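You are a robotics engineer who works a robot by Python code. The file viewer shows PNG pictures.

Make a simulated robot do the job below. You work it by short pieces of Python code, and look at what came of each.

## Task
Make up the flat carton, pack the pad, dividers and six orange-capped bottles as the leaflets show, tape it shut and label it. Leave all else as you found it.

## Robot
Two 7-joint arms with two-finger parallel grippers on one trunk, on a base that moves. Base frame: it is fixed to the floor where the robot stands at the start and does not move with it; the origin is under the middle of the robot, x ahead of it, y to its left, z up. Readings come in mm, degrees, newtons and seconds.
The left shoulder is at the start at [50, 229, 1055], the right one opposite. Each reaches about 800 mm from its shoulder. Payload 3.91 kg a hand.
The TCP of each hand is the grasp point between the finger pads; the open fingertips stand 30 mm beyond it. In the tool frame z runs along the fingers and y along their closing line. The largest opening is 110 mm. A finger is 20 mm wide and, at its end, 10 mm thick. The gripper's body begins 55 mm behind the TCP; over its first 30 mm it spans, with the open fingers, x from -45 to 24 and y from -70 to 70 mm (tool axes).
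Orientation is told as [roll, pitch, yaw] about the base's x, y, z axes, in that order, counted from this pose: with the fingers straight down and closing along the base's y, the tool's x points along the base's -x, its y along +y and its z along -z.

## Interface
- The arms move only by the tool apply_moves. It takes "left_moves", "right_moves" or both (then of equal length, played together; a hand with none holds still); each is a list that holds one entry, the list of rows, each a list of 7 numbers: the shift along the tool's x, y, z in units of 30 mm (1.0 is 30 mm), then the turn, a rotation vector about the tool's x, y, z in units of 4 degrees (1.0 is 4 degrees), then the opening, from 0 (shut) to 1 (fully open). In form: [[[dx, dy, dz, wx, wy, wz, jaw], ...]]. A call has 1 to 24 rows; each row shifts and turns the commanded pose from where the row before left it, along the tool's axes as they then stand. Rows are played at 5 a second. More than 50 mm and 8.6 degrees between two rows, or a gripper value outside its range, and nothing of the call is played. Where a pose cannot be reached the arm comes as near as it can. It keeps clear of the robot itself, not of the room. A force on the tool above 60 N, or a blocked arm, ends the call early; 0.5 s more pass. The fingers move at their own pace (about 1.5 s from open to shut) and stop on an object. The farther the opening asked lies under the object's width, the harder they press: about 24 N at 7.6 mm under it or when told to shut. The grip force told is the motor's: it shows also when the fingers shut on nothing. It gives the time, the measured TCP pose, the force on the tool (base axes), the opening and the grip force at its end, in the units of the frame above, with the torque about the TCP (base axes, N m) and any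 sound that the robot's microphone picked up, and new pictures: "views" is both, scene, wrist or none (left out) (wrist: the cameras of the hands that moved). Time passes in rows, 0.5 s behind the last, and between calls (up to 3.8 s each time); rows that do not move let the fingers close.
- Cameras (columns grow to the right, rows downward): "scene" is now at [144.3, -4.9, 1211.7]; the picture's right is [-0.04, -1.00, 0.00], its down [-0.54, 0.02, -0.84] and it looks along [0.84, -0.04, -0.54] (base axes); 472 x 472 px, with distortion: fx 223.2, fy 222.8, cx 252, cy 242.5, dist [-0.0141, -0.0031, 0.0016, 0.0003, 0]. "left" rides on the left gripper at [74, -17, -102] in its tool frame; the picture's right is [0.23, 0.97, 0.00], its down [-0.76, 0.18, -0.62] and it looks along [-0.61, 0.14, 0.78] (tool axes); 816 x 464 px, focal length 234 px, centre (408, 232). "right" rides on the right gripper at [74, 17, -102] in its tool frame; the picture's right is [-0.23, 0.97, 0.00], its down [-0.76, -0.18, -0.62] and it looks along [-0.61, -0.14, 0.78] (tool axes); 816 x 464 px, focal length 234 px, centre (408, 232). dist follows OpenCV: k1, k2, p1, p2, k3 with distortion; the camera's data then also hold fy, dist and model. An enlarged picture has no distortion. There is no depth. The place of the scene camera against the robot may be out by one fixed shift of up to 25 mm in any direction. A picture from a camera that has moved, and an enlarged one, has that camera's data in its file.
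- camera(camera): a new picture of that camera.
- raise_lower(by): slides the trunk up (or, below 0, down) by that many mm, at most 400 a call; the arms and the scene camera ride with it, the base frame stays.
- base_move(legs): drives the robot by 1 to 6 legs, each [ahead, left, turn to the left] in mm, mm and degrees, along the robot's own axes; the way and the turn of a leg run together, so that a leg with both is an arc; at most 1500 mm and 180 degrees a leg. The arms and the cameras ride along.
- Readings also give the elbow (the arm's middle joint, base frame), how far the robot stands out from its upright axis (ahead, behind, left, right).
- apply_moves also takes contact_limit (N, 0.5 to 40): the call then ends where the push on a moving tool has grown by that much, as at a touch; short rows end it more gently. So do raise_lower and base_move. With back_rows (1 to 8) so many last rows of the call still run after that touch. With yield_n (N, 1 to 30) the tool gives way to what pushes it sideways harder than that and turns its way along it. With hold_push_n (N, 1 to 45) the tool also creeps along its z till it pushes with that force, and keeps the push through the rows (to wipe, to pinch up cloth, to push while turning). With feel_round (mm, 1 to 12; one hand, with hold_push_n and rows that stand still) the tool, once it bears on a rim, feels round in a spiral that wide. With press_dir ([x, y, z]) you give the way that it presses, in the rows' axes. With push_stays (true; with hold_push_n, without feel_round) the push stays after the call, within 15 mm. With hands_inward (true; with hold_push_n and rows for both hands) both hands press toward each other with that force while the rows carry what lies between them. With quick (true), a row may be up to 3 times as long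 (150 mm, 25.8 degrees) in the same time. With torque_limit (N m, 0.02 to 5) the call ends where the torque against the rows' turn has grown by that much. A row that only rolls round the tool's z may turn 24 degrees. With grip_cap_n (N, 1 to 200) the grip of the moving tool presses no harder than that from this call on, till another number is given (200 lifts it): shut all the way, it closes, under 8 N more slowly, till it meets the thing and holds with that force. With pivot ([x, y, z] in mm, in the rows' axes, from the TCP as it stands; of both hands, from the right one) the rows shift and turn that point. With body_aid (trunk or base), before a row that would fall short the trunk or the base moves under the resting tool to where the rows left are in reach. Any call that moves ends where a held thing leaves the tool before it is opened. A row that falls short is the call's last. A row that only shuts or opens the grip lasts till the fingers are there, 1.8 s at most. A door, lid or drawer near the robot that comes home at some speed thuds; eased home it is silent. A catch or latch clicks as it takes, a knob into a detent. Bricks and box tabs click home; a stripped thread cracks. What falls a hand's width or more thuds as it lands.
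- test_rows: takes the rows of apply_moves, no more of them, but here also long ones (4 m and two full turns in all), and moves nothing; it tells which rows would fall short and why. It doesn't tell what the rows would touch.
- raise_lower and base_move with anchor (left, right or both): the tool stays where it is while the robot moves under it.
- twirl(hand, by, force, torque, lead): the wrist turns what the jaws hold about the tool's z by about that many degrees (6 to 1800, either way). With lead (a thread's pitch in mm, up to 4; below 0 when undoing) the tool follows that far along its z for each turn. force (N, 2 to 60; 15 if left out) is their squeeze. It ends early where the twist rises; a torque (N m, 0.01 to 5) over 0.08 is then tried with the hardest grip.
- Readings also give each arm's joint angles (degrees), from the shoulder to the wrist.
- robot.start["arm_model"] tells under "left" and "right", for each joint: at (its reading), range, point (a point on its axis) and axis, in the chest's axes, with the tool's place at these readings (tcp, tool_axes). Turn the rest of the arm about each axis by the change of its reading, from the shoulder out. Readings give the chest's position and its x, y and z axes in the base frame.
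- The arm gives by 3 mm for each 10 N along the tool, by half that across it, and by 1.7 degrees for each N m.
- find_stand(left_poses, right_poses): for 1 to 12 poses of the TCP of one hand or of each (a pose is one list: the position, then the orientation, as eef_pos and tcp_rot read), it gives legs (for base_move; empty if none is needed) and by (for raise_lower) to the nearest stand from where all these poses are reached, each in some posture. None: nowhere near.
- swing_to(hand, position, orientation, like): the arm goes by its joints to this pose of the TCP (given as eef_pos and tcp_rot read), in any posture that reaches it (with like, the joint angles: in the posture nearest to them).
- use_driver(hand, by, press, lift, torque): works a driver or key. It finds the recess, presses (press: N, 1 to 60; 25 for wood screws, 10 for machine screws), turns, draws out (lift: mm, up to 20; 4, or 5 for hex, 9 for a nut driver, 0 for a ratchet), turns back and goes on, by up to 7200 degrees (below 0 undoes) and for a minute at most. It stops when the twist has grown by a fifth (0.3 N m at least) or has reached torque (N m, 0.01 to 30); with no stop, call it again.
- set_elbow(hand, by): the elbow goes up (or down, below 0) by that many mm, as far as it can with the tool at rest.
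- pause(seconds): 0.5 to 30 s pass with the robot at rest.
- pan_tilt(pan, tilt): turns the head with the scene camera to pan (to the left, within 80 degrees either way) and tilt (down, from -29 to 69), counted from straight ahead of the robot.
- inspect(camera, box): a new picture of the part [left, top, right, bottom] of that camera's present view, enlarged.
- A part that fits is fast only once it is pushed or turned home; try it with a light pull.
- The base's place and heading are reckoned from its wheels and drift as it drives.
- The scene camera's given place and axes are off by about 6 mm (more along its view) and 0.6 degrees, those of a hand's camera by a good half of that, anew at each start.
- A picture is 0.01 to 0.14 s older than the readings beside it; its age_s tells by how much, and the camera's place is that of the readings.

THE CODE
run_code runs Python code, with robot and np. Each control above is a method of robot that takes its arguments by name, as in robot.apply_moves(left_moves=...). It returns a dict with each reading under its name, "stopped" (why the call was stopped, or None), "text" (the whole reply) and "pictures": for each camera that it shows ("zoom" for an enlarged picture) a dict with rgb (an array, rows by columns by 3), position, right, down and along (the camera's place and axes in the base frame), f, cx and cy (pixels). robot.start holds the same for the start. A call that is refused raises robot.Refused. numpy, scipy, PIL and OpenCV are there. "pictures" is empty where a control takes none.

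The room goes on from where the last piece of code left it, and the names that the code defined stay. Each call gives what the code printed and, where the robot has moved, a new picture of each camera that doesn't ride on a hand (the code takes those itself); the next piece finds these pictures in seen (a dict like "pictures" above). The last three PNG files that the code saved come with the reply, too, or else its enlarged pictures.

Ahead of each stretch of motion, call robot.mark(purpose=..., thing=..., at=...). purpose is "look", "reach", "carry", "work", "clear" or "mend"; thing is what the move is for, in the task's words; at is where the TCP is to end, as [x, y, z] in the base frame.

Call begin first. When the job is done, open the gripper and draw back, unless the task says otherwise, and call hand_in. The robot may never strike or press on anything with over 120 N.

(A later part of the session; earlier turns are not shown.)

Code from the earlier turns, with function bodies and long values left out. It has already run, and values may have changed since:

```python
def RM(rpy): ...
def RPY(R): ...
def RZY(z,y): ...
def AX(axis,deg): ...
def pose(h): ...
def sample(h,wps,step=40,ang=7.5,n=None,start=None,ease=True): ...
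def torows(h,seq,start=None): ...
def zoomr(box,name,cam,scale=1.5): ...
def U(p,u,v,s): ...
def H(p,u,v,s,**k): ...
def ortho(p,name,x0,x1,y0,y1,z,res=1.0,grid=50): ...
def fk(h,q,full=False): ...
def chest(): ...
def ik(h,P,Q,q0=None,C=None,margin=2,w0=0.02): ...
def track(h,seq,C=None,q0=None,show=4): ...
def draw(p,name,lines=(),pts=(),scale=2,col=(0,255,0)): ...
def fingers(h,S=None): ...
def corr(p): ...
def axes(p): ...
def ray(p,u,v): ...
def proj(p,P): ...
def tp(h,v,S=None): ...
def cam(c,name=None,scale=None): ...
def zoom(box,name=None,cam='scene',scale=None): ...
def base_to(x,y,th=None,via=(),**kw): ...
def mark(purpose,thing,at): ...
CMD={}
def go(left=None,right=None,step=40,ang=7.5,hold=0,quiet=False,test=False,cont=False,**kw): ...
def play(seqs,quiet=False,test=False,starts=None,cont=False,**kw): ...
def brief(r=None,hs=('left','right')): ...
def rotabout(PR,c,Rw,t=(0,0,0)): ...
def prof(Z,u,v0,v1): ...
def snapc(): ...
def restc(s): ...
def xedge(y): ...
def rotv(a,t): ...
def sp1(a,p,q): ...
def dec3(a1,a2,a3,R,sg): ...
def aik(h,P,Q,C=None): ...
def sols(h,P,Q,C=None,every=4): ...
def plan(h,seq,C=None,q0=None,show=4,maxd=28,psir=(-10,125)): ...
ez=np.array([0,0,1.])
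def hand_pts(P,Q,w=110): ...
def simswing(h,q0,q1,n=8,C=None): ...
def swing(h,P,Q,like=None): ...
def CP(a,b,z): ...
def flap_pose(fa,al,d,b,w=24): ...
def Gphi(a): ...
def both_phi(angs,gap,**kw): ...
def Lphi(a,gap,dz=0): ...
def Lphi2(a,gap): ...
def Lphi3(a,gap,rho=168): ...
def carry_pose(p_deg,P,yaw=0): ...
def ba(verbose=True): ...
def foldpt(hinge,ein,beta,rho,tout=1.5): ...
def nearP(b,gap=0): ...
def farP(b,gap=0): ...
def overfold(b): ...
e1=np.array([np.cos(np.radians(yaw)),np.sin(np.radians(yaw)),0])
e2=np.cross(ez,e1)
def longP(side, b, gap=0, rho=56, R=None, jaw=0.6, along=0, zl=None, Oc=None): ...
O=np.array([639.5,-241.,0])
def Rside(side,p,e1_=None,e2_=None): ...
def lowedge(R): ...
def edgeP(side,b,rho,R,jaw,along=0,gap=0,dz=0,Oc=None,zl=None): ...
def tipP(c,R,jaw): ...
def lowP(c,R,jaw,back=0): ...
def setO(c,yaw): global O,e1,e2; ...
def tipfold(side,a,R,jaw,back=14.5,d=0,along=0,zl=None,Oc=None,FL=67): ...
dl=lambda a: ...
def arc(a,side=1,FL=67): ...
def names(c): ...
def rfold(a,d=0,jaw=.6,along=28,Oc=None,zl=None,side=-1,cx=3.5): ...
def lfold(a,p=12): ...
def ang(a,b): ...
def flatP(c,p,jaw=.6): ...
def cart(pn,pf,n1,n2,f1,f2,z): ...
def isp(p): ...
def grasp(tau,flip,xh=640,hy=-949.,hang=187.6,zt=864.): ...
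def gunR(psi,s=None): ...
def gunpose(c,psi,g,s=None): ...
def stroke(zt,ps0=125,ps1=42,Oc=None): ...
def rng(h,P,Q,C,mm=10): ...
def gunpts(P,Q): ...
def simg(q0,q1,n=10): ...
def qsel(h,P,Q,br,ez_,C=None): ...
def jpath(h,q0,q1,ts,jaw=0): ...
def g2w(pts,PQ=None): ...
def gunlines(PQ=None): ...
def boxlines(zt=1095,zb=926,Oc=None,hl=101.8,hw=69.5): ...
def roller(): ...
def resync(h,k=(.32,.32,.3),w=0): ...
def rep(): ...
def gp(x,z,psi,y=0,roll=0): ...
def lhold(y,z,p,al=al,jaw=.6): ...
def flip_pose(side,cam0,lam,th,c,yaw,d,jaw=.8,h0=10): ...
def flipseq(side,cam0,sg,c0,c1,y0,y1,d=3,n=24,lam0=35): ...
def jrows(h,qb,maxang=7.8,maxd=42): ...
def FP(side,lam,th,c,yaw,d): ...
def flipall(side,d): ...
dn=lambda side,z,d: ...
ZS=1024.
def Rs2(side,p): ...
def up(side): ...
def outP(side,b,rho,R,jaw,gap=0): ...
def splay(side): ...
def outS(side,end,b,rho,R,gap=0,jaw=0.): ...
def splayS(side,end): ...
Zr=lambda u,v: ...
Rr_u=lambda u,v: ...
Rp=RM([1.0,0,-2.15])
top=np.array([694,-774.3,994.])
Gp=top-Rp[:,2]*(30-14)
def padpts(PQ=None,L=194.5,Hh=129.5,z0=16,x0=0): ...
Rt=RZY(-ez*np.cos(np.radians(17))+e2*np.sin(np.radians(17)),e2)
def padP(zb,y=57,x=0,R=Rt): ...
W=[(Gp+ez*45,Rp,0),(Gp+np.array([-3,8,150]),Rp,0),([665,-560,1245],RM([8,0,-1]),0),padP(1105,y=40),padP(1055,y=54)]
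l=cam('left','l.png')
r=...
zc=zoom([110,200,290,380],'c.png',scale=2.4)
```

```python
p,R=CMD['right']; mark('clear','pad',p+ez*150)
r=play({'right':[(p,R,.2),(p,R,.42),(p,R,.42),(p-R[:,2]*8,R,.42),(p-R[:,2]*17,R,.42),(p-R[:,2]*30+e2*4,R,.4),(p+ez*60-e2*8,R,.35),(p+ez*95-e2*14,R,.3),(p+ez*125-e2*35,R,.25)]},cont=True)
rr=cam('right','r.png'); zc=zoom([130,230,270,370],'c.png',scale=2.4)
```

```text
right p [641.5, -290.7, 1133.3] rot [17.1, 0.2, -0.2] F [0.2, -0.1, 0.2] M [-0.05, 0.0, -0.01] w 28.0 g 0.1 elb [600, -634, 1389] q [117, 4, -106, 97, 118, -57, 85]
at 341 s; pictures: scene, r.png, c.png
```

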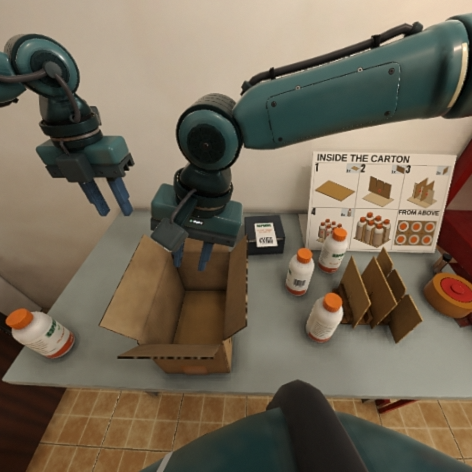

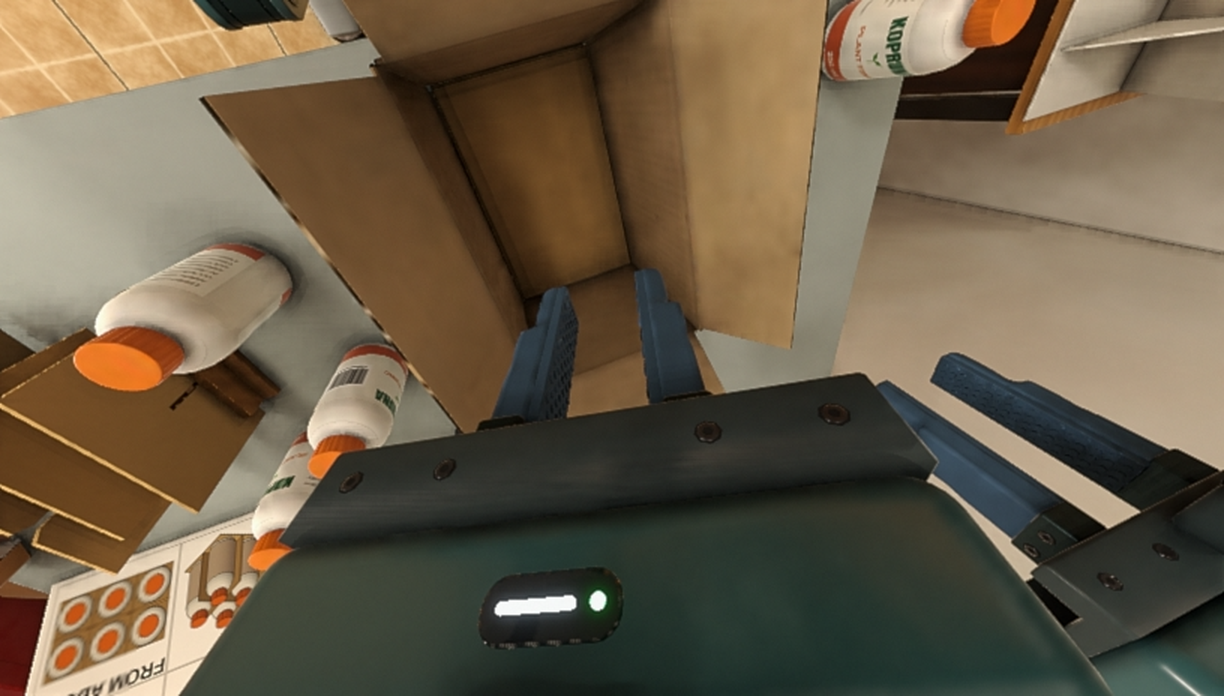

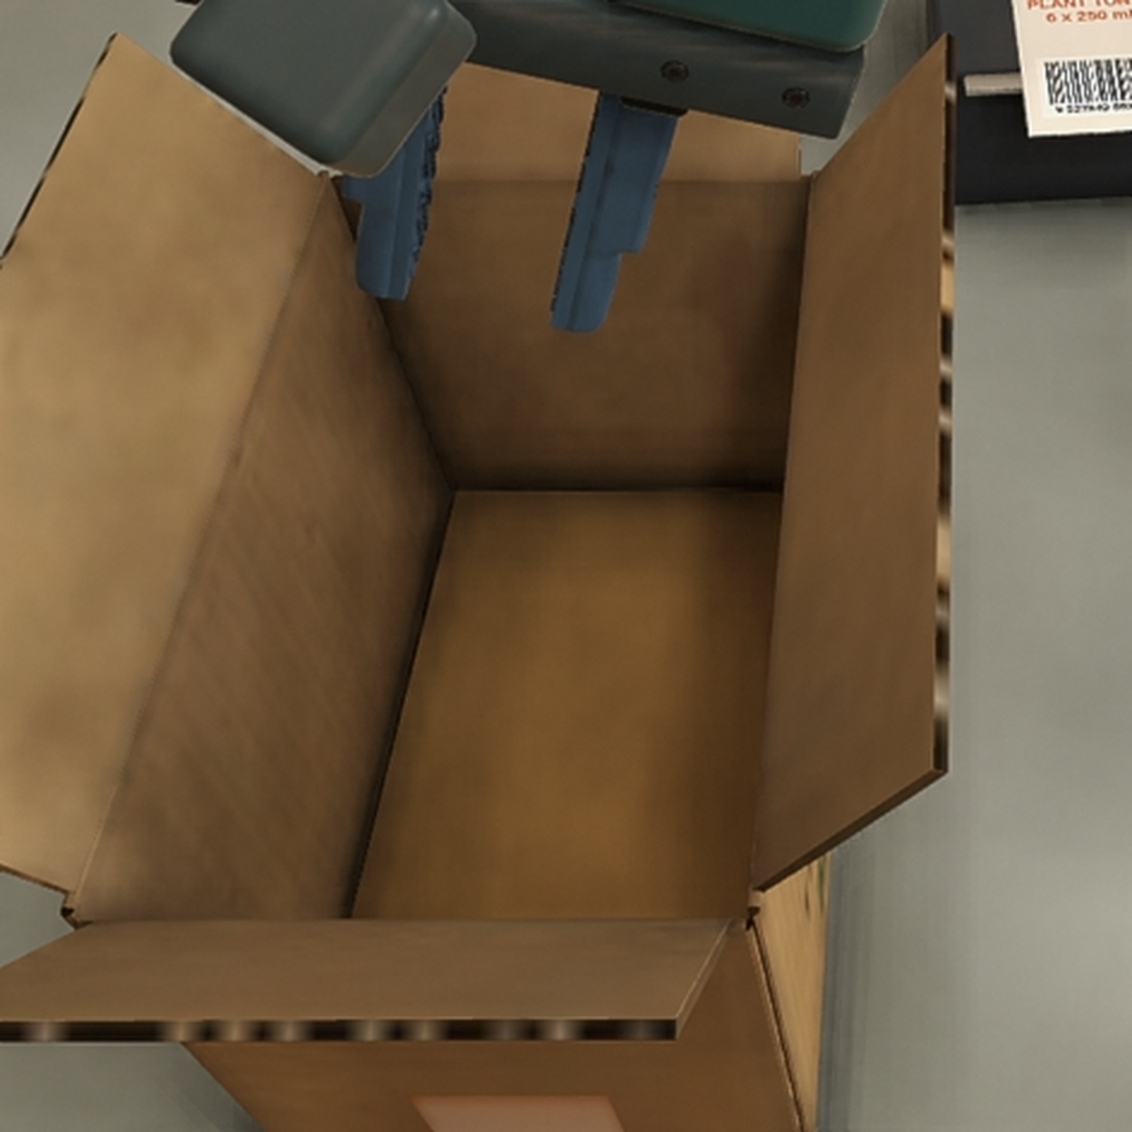

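```python
dL=np.array([np.cos(np.radians(-2.15)),np.sin(np.radians(-2.15)),0]); cL=np.array([696.2,-720.4,984.3])
Rd0=RM([-1.0,0,-2.15])               # divider frame: z down, y across, x toward the robot
Rd=Rd0@AX([0,1,0],-5); print(Rd[:,2],Rd[:,0])
if Rd[2,0]<0: Rd=Rd0@AX([0,1,0],5)
print(Rd[:,2]*100,Rd[:,0]*100)
Gd=cL-dL*58+Rd0[:,2]*13-Rd[:,2]*30
mark('reach','long divider',Gd)
W=[([645,-480,1135],RM([8,2,-1]),.2),(Gd+np.array([0,15,70]),Rd,.2),(Gd+ez*30,Rd,.19),(Gd,Rd,.18)]
r=go(right=W[:3],step=42); rr=cam('right','r.png'); za=zoom([280,40,560,290],'a.png','right')
```

```text
[ 0.1 -0.  -1. ] [-1.   0.  -0.1]
[ -8.8  -1.4 -99.6] [-99.5   3.9   8.7]
right p [641.9, -720.2, 1029.1] rot [-1.0, 5.1, -2.1] F [0.3, 0.2, -0.4] M [-0.01, 0.04, 0.01] w 21.1 g 0.0 elb [447, -915, 1297] q [112, 68, -123, 118, 95, -79, 48]
at 344 s; pictures: scene, r.png, a.png
```

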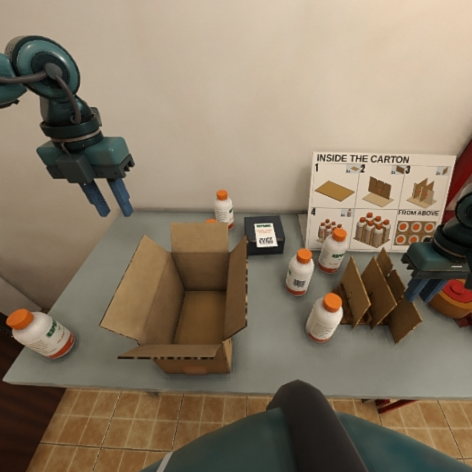

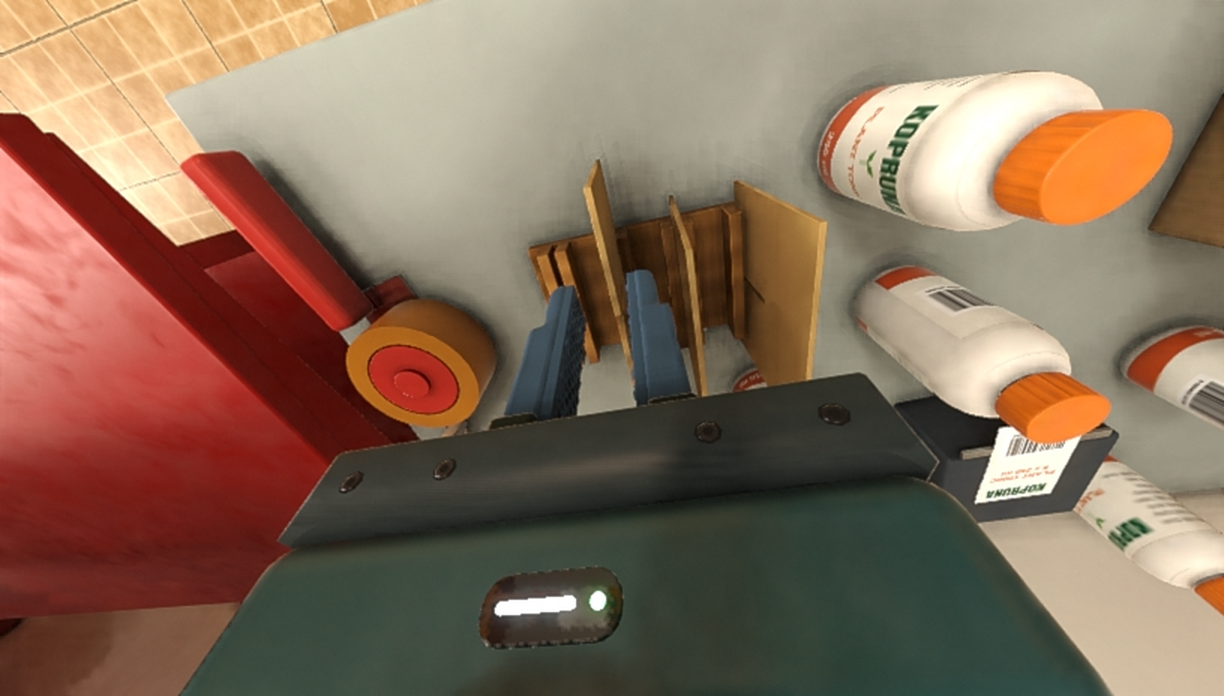

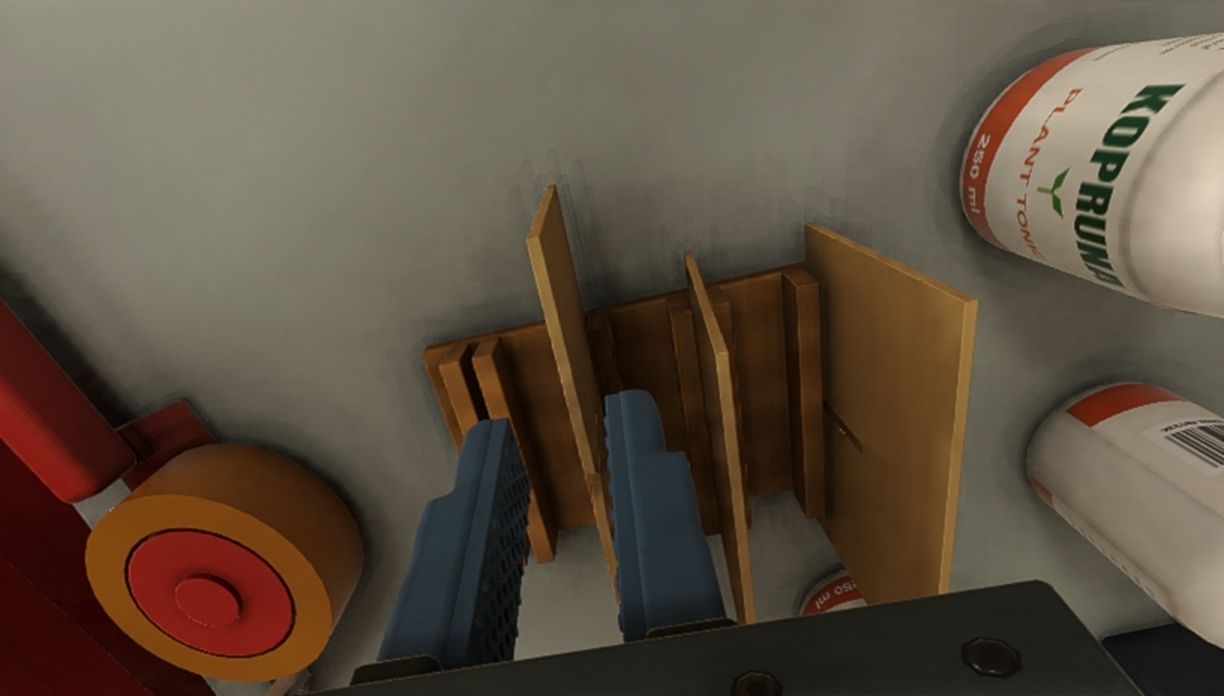

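```python
print(H(za,535,238,1.5,z=984.3),H(za,553,186,1.5,z=865),H(za,722,352,1.5,z=985),H(za,971,300,1.5,z=985))
r=go(right=[(Gd,Rd,.17)],step=16,cont=True)
r=go(right=[(Gd,Rd,0)],cont=True)
P,Q=pose('right'); cL_=cL.copy(); Rdf=RZY(Q@AX([0,1,0],-5)[:,2],Q[:,1])
# divider frame in the tool frame (origin: middle of the top edge)
cL_=cL+Q[:,1]*((P-cL)@Q[:,1]); DT=(Q.T@(cL_-P),AX([0,1,0],-5)); print(DT[0],(Q@DT[1])[:,2]*100)
def divpts(PQ=None,L=196.5,Hh=120,DT_=None):
    P,Q=PQ or pose('right'); d=DT_ or DT
    return (np.array([(L/2,0,0),(-L/2,0,0),(-L/2,0,Hh),(L/2,0,Hh),(L/2,0,0)])@d[1].T+d[0])@Q.T+P
def divP(zb,x=0,y=0,Rv=None,d=None):
    d=d or DT; Rv=RZY(-ez,e2) if Rv is None else Rv; R=Rv@d[1].T; return (O+e1*x+e2*y+ez*(zb+120)-R@d[0],R,0)
mark('carry','long divider',divP(870)[0])
r=go(right=[(Gd+ez*40,Rd,0)],cont=True,step=18)
W=[(Gd+np.array([-3,5,140]),Rd,0),([600,-520,1232],divP(0)[1],0),divP(1098,y=-15),divP(1045)]
r=go(right=W,cont=True,step=42)
zc=zoom([100,190,290,380],'c.png',scale=2.4); draw(zc,'c.png',[divpts()]+boxlines(zt=ZS,zb=866.7,hl=99.2,hw=66.9)[:2],scale=2.4)
zb=zoom([400,70,660,300],'l.png','left'); draw(zb,'l.png',[divpts()]+boxlines(zt=ZS,zb=866.7,hl=99.2,hw=66.9)[:1],scale=1.5)
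rr=cam('right','r.png'); draw(rr,'r.png',[divpts()]+boxlines(zt=ZS,zb=866.7,hl=99.2,hw=66.9)[:1],scale=1.5)
```

```text
[ 598.2 -717.8  984.3] [ 597.9 -723.1  865. ] [ 632.7 -682.3  985. ] [ 634.4 -627.8  985. ]
right p [641.9, -719.9, 1000.2] rot [-1.0, 5.0, -2.1] F [-0.2, -0.6, -0.2] M [0.01, 0.0, 0.0] w 18.6 g 0.0 elb [448, -911, 1286] q [108, 67, -124, 116, 92, -75, 49]
right p [641.9, -720.0, 1000.3] rot [-1.0, 5.0, -2.1] F [0.0, 0.0, 1.2] M [0.0, -0.01, 0.01] w 1.8 g 24.2 elb [448, -911, 1286] q [108, 67, -124, 116, 92, -75, 49]
[-55.5   0.   11.2] [  -0.1   -1.7 -100. ]
right p [641.8, -719.0, 1039.9] rot [-1.0, 5.0, -2.1] F [0.3, -1.5, -0.2] M [0.02, -0.06, 0.01] w 1.8 g 24.1 elb [440, -916, 1296] q [112, 69, -121, 118, 95, -81, 48]
right p [586.1, -269.6, 1179.3] rot [0.0, 5.1, -0.5] F [0.6, 0.3, -1.1] M [-0.01, -0.01, 0.03] w 1.8 g 24.5 elb [575, -564, 1419] q [123, -9, -101, 86, 130, -78, 87]
at 351 s; pictures: scene, c.png, l.png, r.png
```

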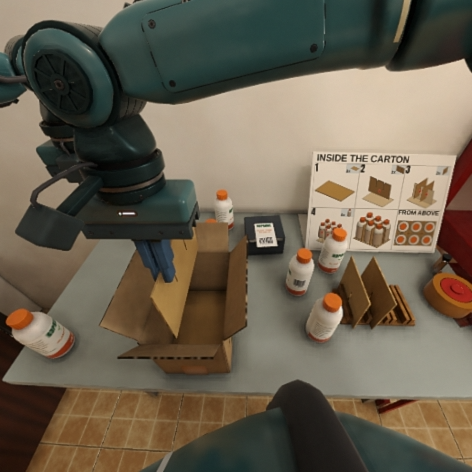

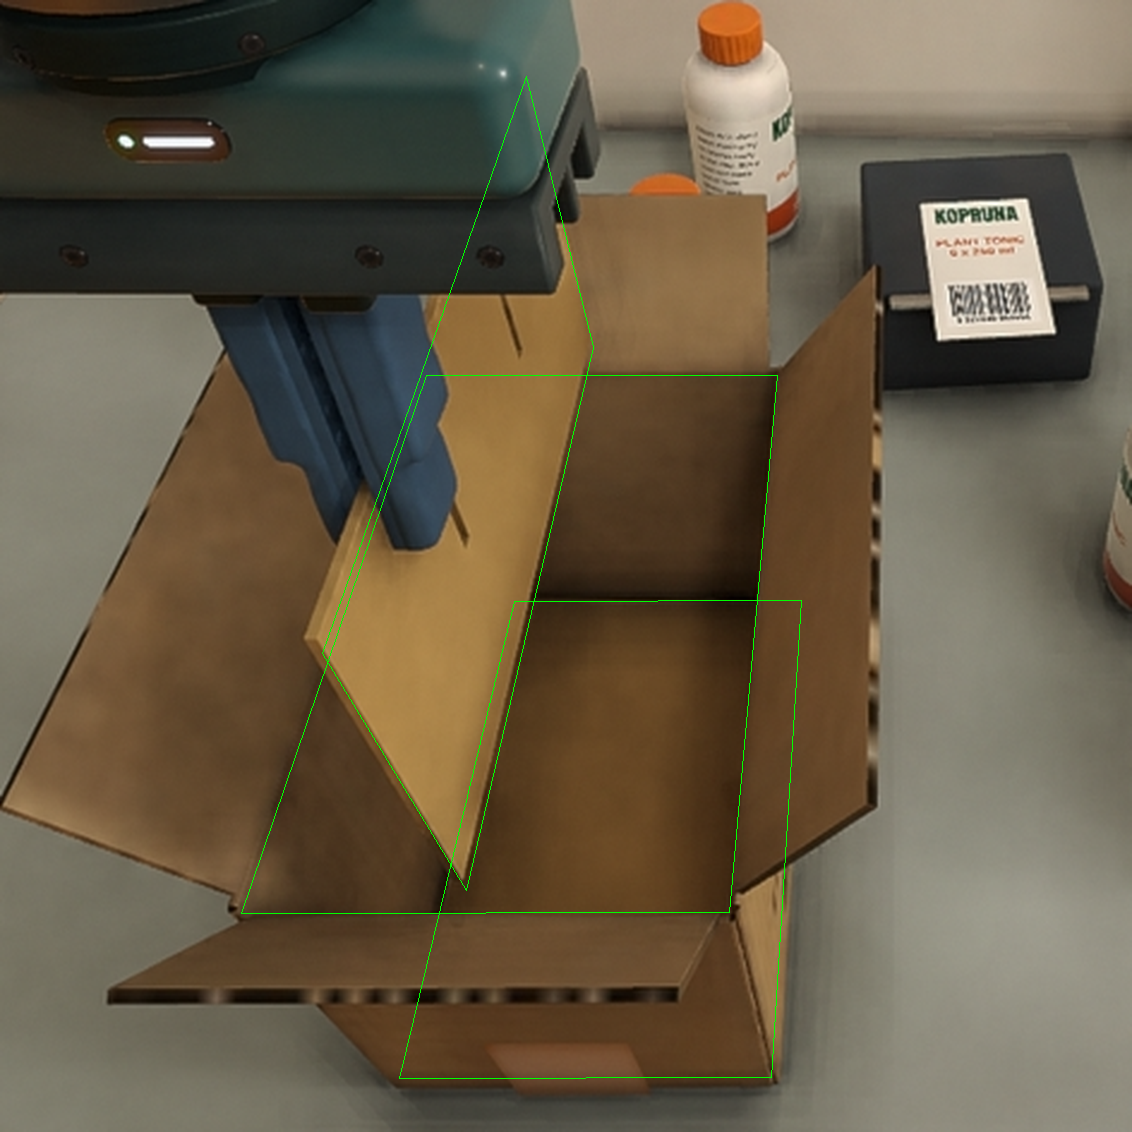

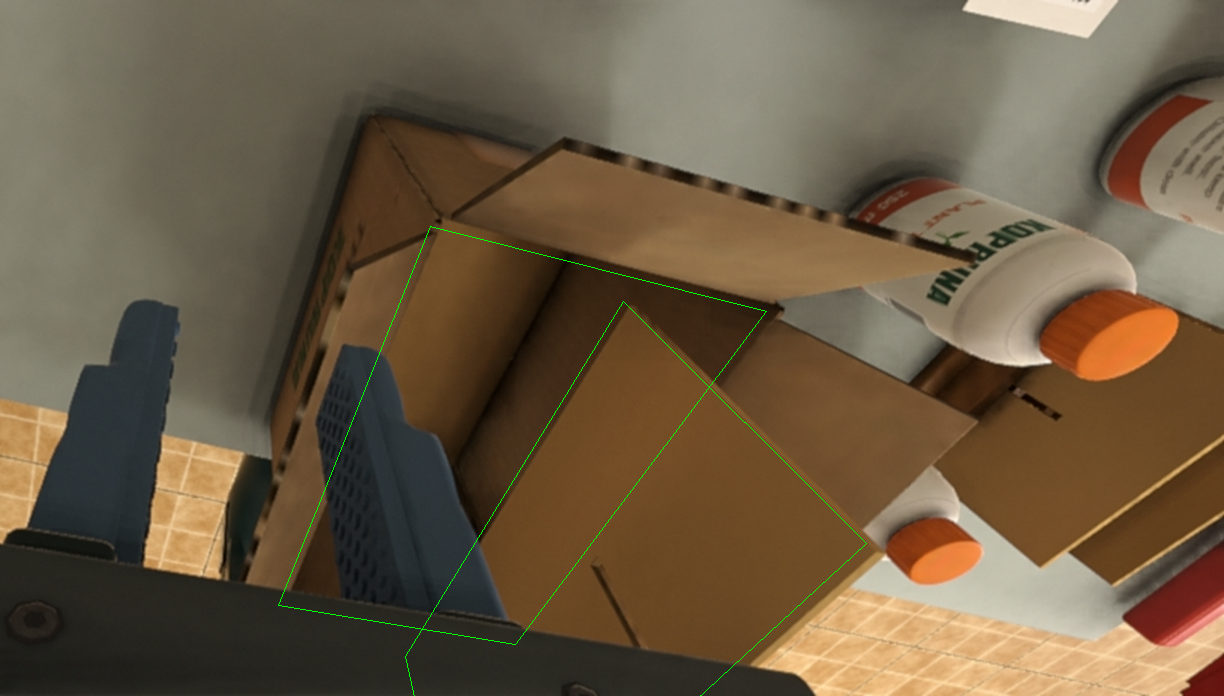

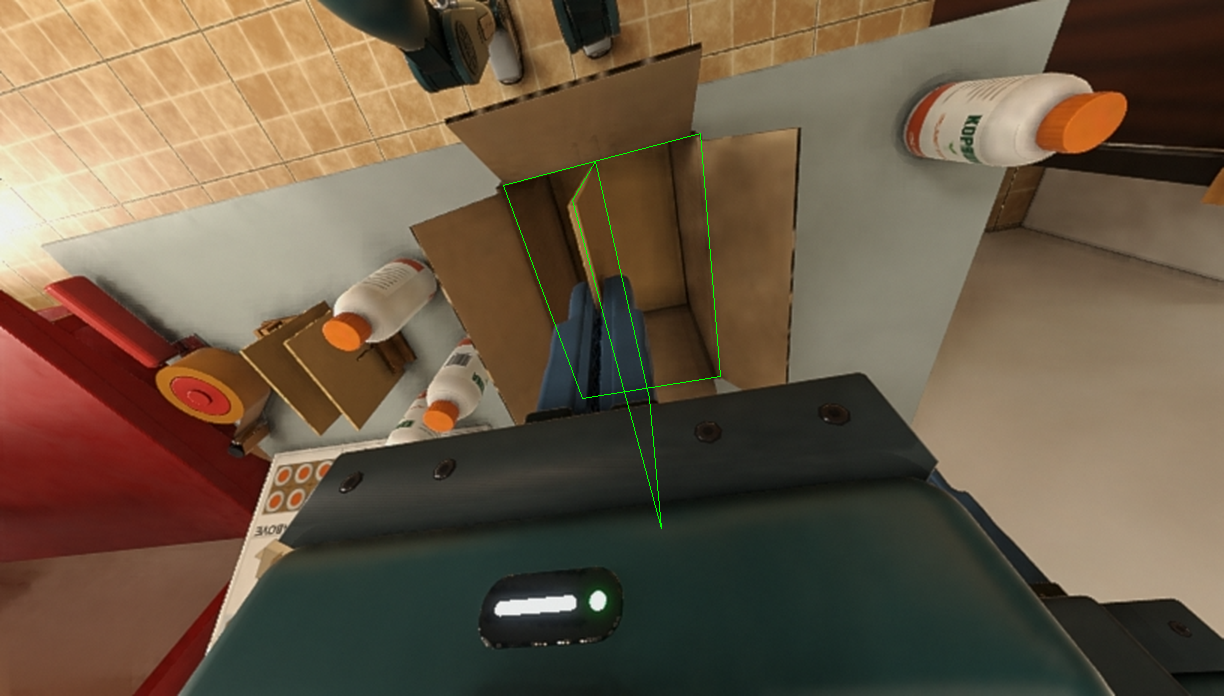

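```python
r=go(right=[divP(1008,x=1)],cont=True,step=12,contact_limit=4)
if not r['stopped']:
    r=go(right=[divP(884,x=1)],cont=True,step=20)
    r=go(right=[divP(868,x=1)],cont=True,step=4,contact_limit=2.5)
print(divpts()[2:4]-O)
zc=zoom([110,200,290,380],'c.png',scale=2.4); draw(zc,'c.png',[divpts()]+boxlines(zt=ZS,zb=866.7,hl=99.2,hw=66.9)[:1],scale=2.4)
zb=zoom([400,70,660,300],'l.png','left'); draw(zb,'l.png',[divpts()]+boxlines(zt=ZS,zb=866.7,hl=99.2,hw=66.9)[:1],scale=1.5)
rr=cam('right','r.png')
```

```text
right p [591.0, -270.6, 1140.9] rot [0.0, 5.1, -0.5] F [-0.1, -0.6, -0.4] M [0.0, 0.03, -0.01] w 1.8 g 24.0 elb [584, -562, 1400] q [120, -10, -104, 87, 126, -75, 88]
right p [592.1, -270.4, 1018.2] rot [0.0, 5.1, -0.6] F [-0.3, 0.3, 0.1] M [-0.02, 0.02, 0.01] w 1.8 g 24.5 elb [603, -535, 1346] q [109, -15, -116, 88, 118, -61, 90]
right p [592.3, -270.4, 1002.9] rot [0.0, 5.1, -0.5] F [0.2, -0.1, -0.7] M [0.01, 0.03, 0.0] w 1.8 g 24.0 elb [606, -538, 1327] q [105, -14, -116, 88, 114, -62, 92]
[[102.3  -1.7 866.7]
 [-94.2  -0.  867. ]]
at 356 s; pictures: scene, c.png, l.png, r.png
```

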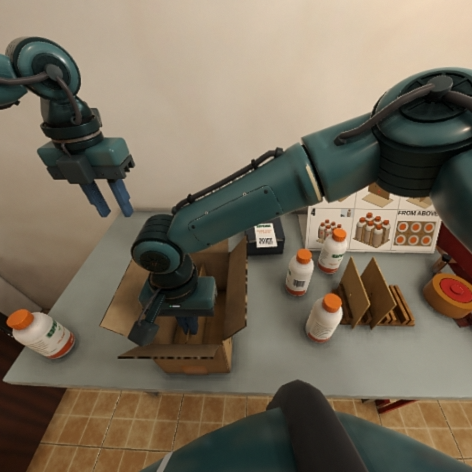

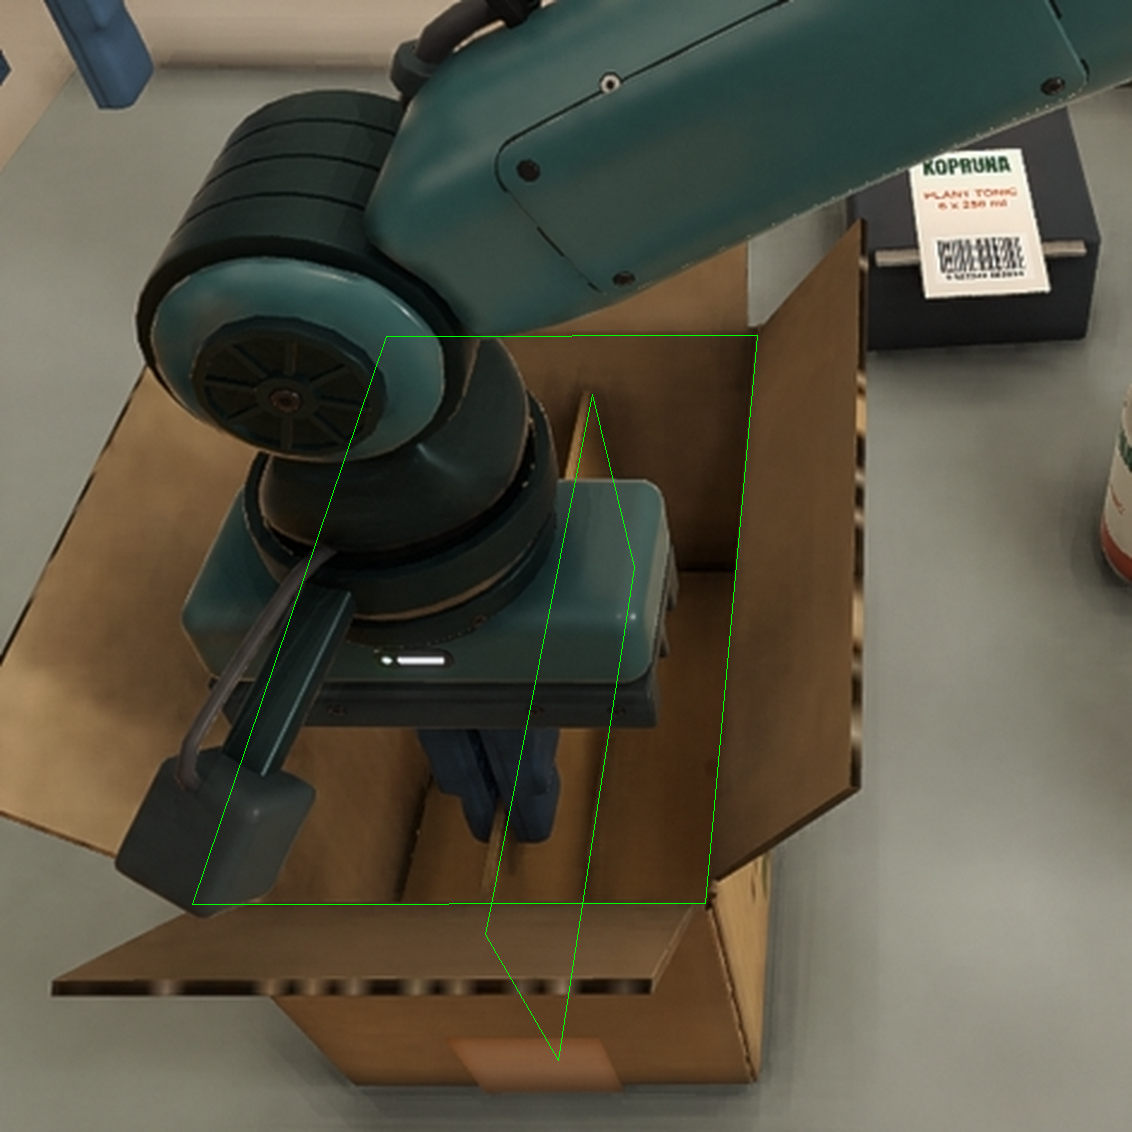

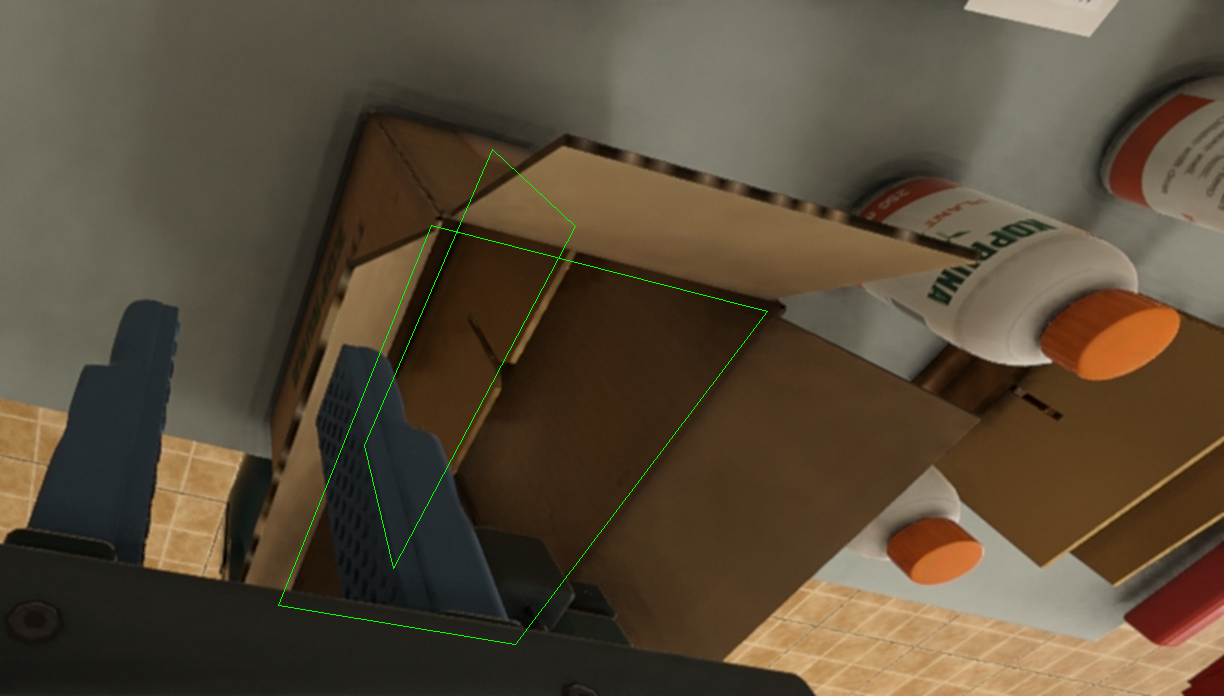

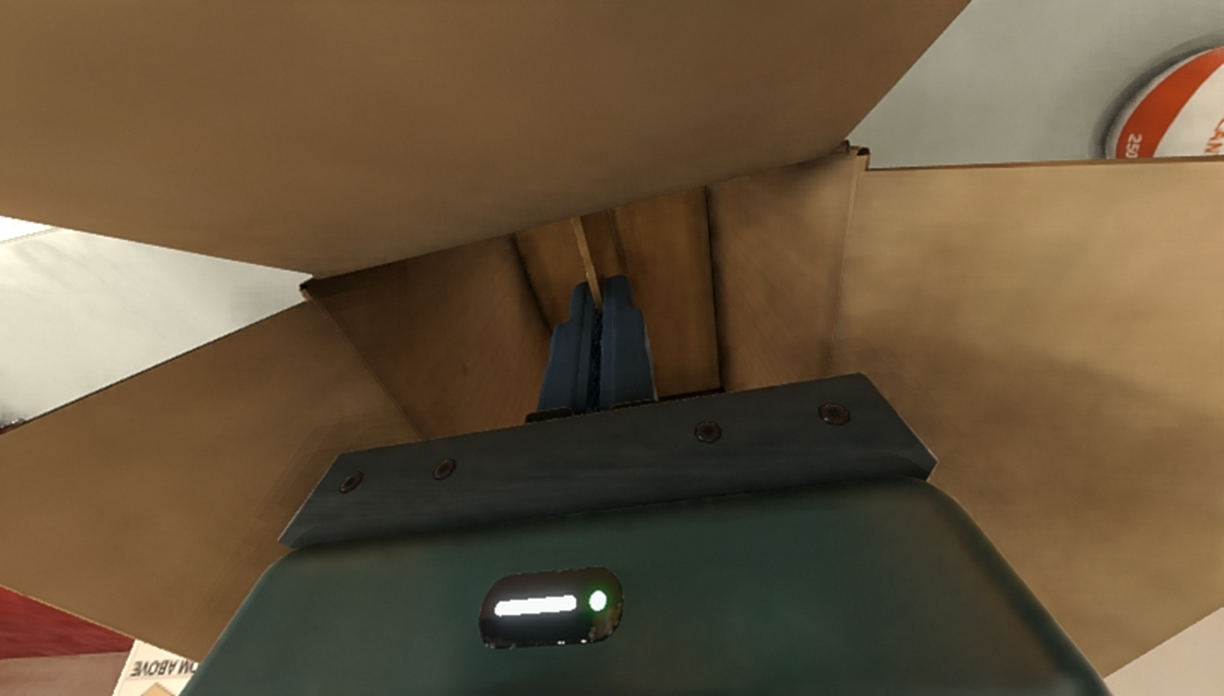

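```python
p,R=CMD['right']
r=go(right=[(p-ez*4-e1*1.5,R,0)],cont=True,step=2,contact_limit=2)
print(divpts()[:4]-O)
RLh=RZY(-ez*np.cos(np.radians(4))-e1*np.sin(np.radians(4)),-e2); print(RPY(RLh),RLh[:,0])
LH=lambda z,y=0,j=.2:tipP(O+e1*86+e2*y+ez*z,RLh,j)
mark('reach','long divider',LH(979)[0])
W=[LH(1115,20),LH(1060),LH(1008)]
_=go(left=W+[LH(979)],test=True)
r=go(left=W,step=35)
zb=zoom([290,60,530,300],'l.png','left'); draw(zb,'l.png',[divpts()[:2]+ez*2],scale=1.5)
```

```text
STOPPED: stopped in row 3 (right hand): the force on the tool changed by as much as was asked; the commanded pose now l
right p [589.0, -269.8, 998.8] rot [0.0, 5.1, -0.5] F [0.6, -0.1, 0.2] M [-0.02, -0.01, -0.02] w 1.8 g 24.2 elb [609, -538, 1324] q [105, -14, -116, 88, 113, -62, 92]
[[-97.3   0.6 982.9]
 [ 99.2  -1.1 982.6]
 [ 99.   -1.1 862.6]
 [-97.5   0.6 862.9]]
[  0.   -4.  179.7] [ 1.  -0.  -0.1]
every row is in reach
left p [731.1, -271.2, 1038.9] rot [-0.2, -4.0, -179.8] F [-0.3, 1.1, -0.7] M [-0.01, 0.0, 0.0] w 21.8 g 0.1 elb [588, -33, 1328] q [108, 30, -119, 97, -73, 71, 59]
at 360 s; pictures: scene, l.png
```

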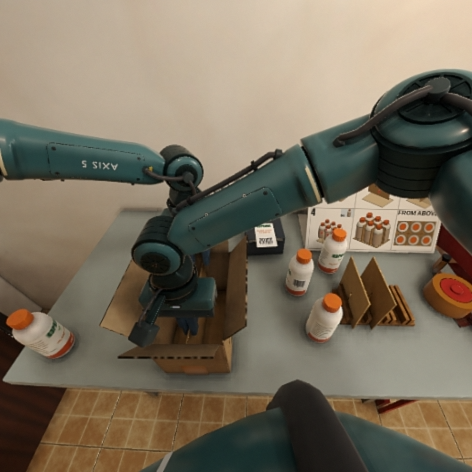

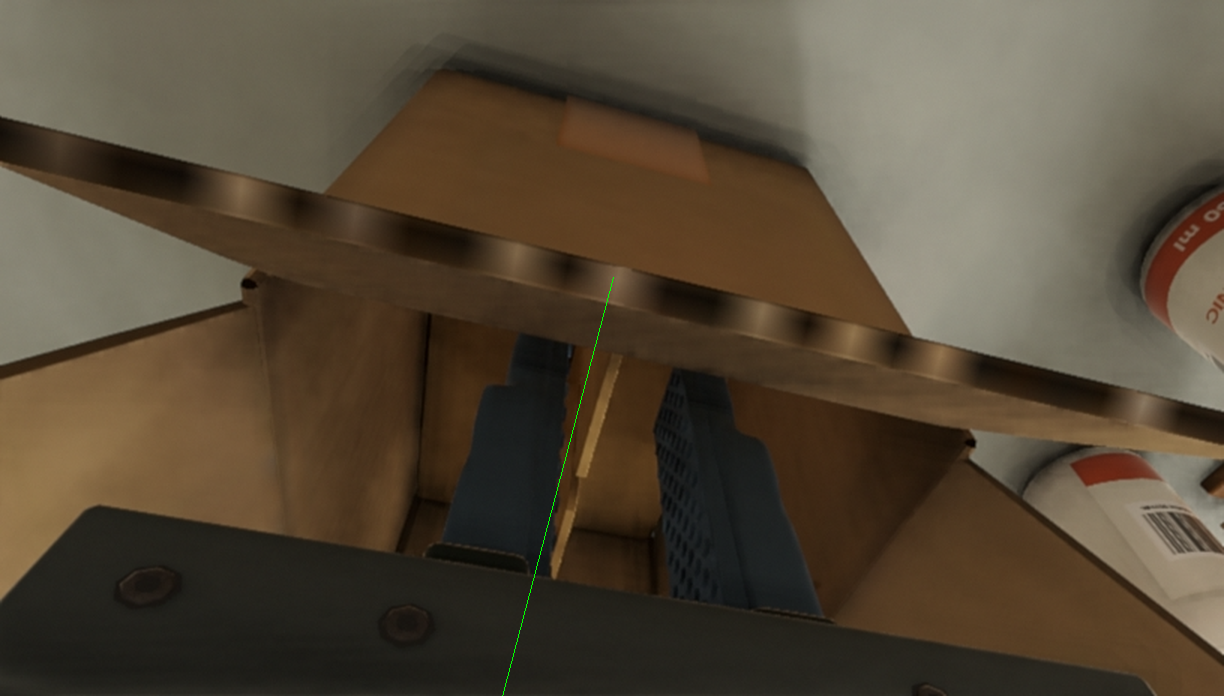

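```python
LH=lambda z,y=-1.8,j=.2:tipP(O+e1*82+e2*y+ez*z,RLh,j)
r=go(left=[LH(974)],step=12,contact_limit=5)
if not r['stopped']:
    r=go(left=[LH(974,j=0)],cont=True); brief(None,['right'])
zb=zoom([290,60,530,300],'l.png','left'); print(tp('left',(0,0,30))-O)
```

```text
left p [725.2, -270.3, 1002.1] rot [0.3, -3.9, 179.4] F [-0.1, 0.2, -0.9] M [0.01, -0.01, -0.02] w 21.8 g 0.1 elb [591, -40, 1315] q [105, 29, -122, 97, -75, 66, 60]
left p [725.2, -270.4, 1002.1] rot [0.3, -3.9, 179.5] F [0.1, -0.4, 0.8] M [0.0, 0.01, 0.01] w 1.8 g 24.2 elb [591, -40, 1315] q [105, 29, -122, 97, -75, 66, 60]
right p [589.1, -269.6, 998.8] rot [0.0, 5.1, -0.4] F [-0.5, 0.9, -0.3] M [-0.03, 0.03, 0.08] w 1.8 g 23.6 elb [607, -542, 1323] q [105, -14, -116, 88, 113, -62, 92]
[ 80.9  -0.5 972.2]
at 362 s; pictures: scene, l.png
```

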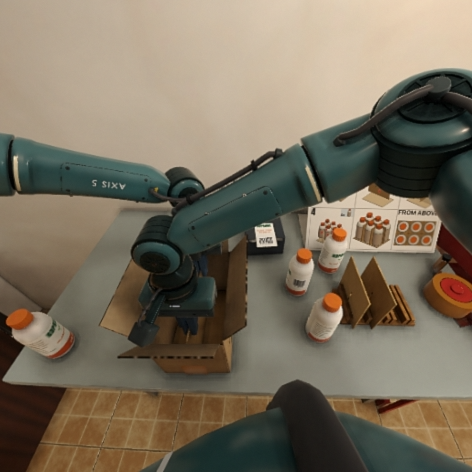

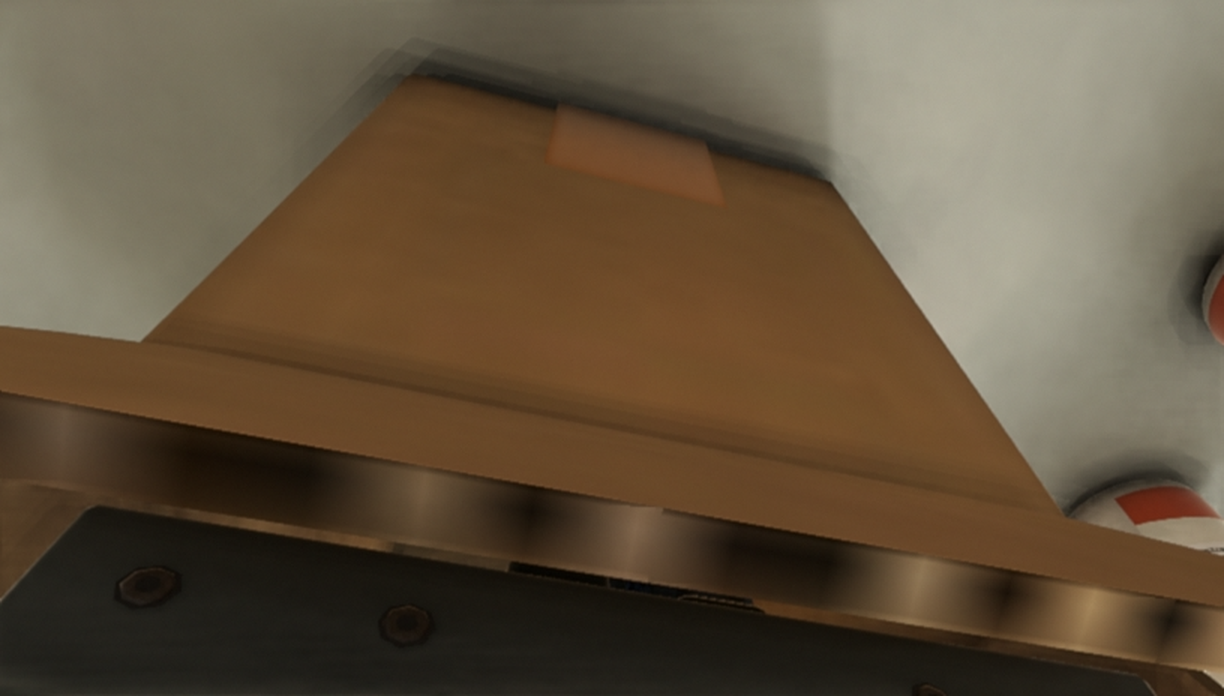

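```python
p,R=pose('right'); mark('clear','long divider',p+ez*130)
r=play({'right':[(p,R,.15),(p+ez*6,R,.18)]},quiet=True)
def sgrasp(c,yaw,roll):
    Rs0=RM([roll,0,yaw]); Rs=Rs0@AX([0,1,0],5); return np.array(c)+Rs0[:,2]*13-Rs[:,2]*30,Rs
cS=np.array([699,-629.6,985.]); Gs,Rs=sgrasp(cS,-1.8,-1.0)
mark('reach','short divider',Gs)
W=[(p+ez*60,R,.2),(p+np.array([0,-20,128]),R,.2),([640,-470,1128],Rs,.2),(Gs+np.array([-5,12,70]),Rs,.2),(Gs+ez*30,Rs,.19)]
r=go(right=W,step=42,cont=True); brief(None,['left'])
za=zoom([280,0,560,290],'a.png','right'); zc=zoom([130,230,270,370],'c.png',scale=2.4); zr=zoom([320,235,420,335],'b.png',scale=2.4)
```

```text
right p [702.7, -630.4, 1033.9] rot [-0.9, 4.6, -2.0] F [0.0, -0.2, 0.0] M [-0.03, -0.02, -0.03] w 21.8 g 0.0 elb [536, -845, 1331] q [111, 46, -123, 106, 103, -72, 55]
left p [725.2, -270.3, 1002.1] rot [0.3, -3.9, 179.4] F [1.2, 0.5, 0.3] M [0.01, 0.01, -0.02] w 1.8 g 23.6 elb [592, -39, 1320] q [105, 29, -122, 97, -75, 66, 60]
at 367 s; pictures: scene, a.png, c.png, b.png
```

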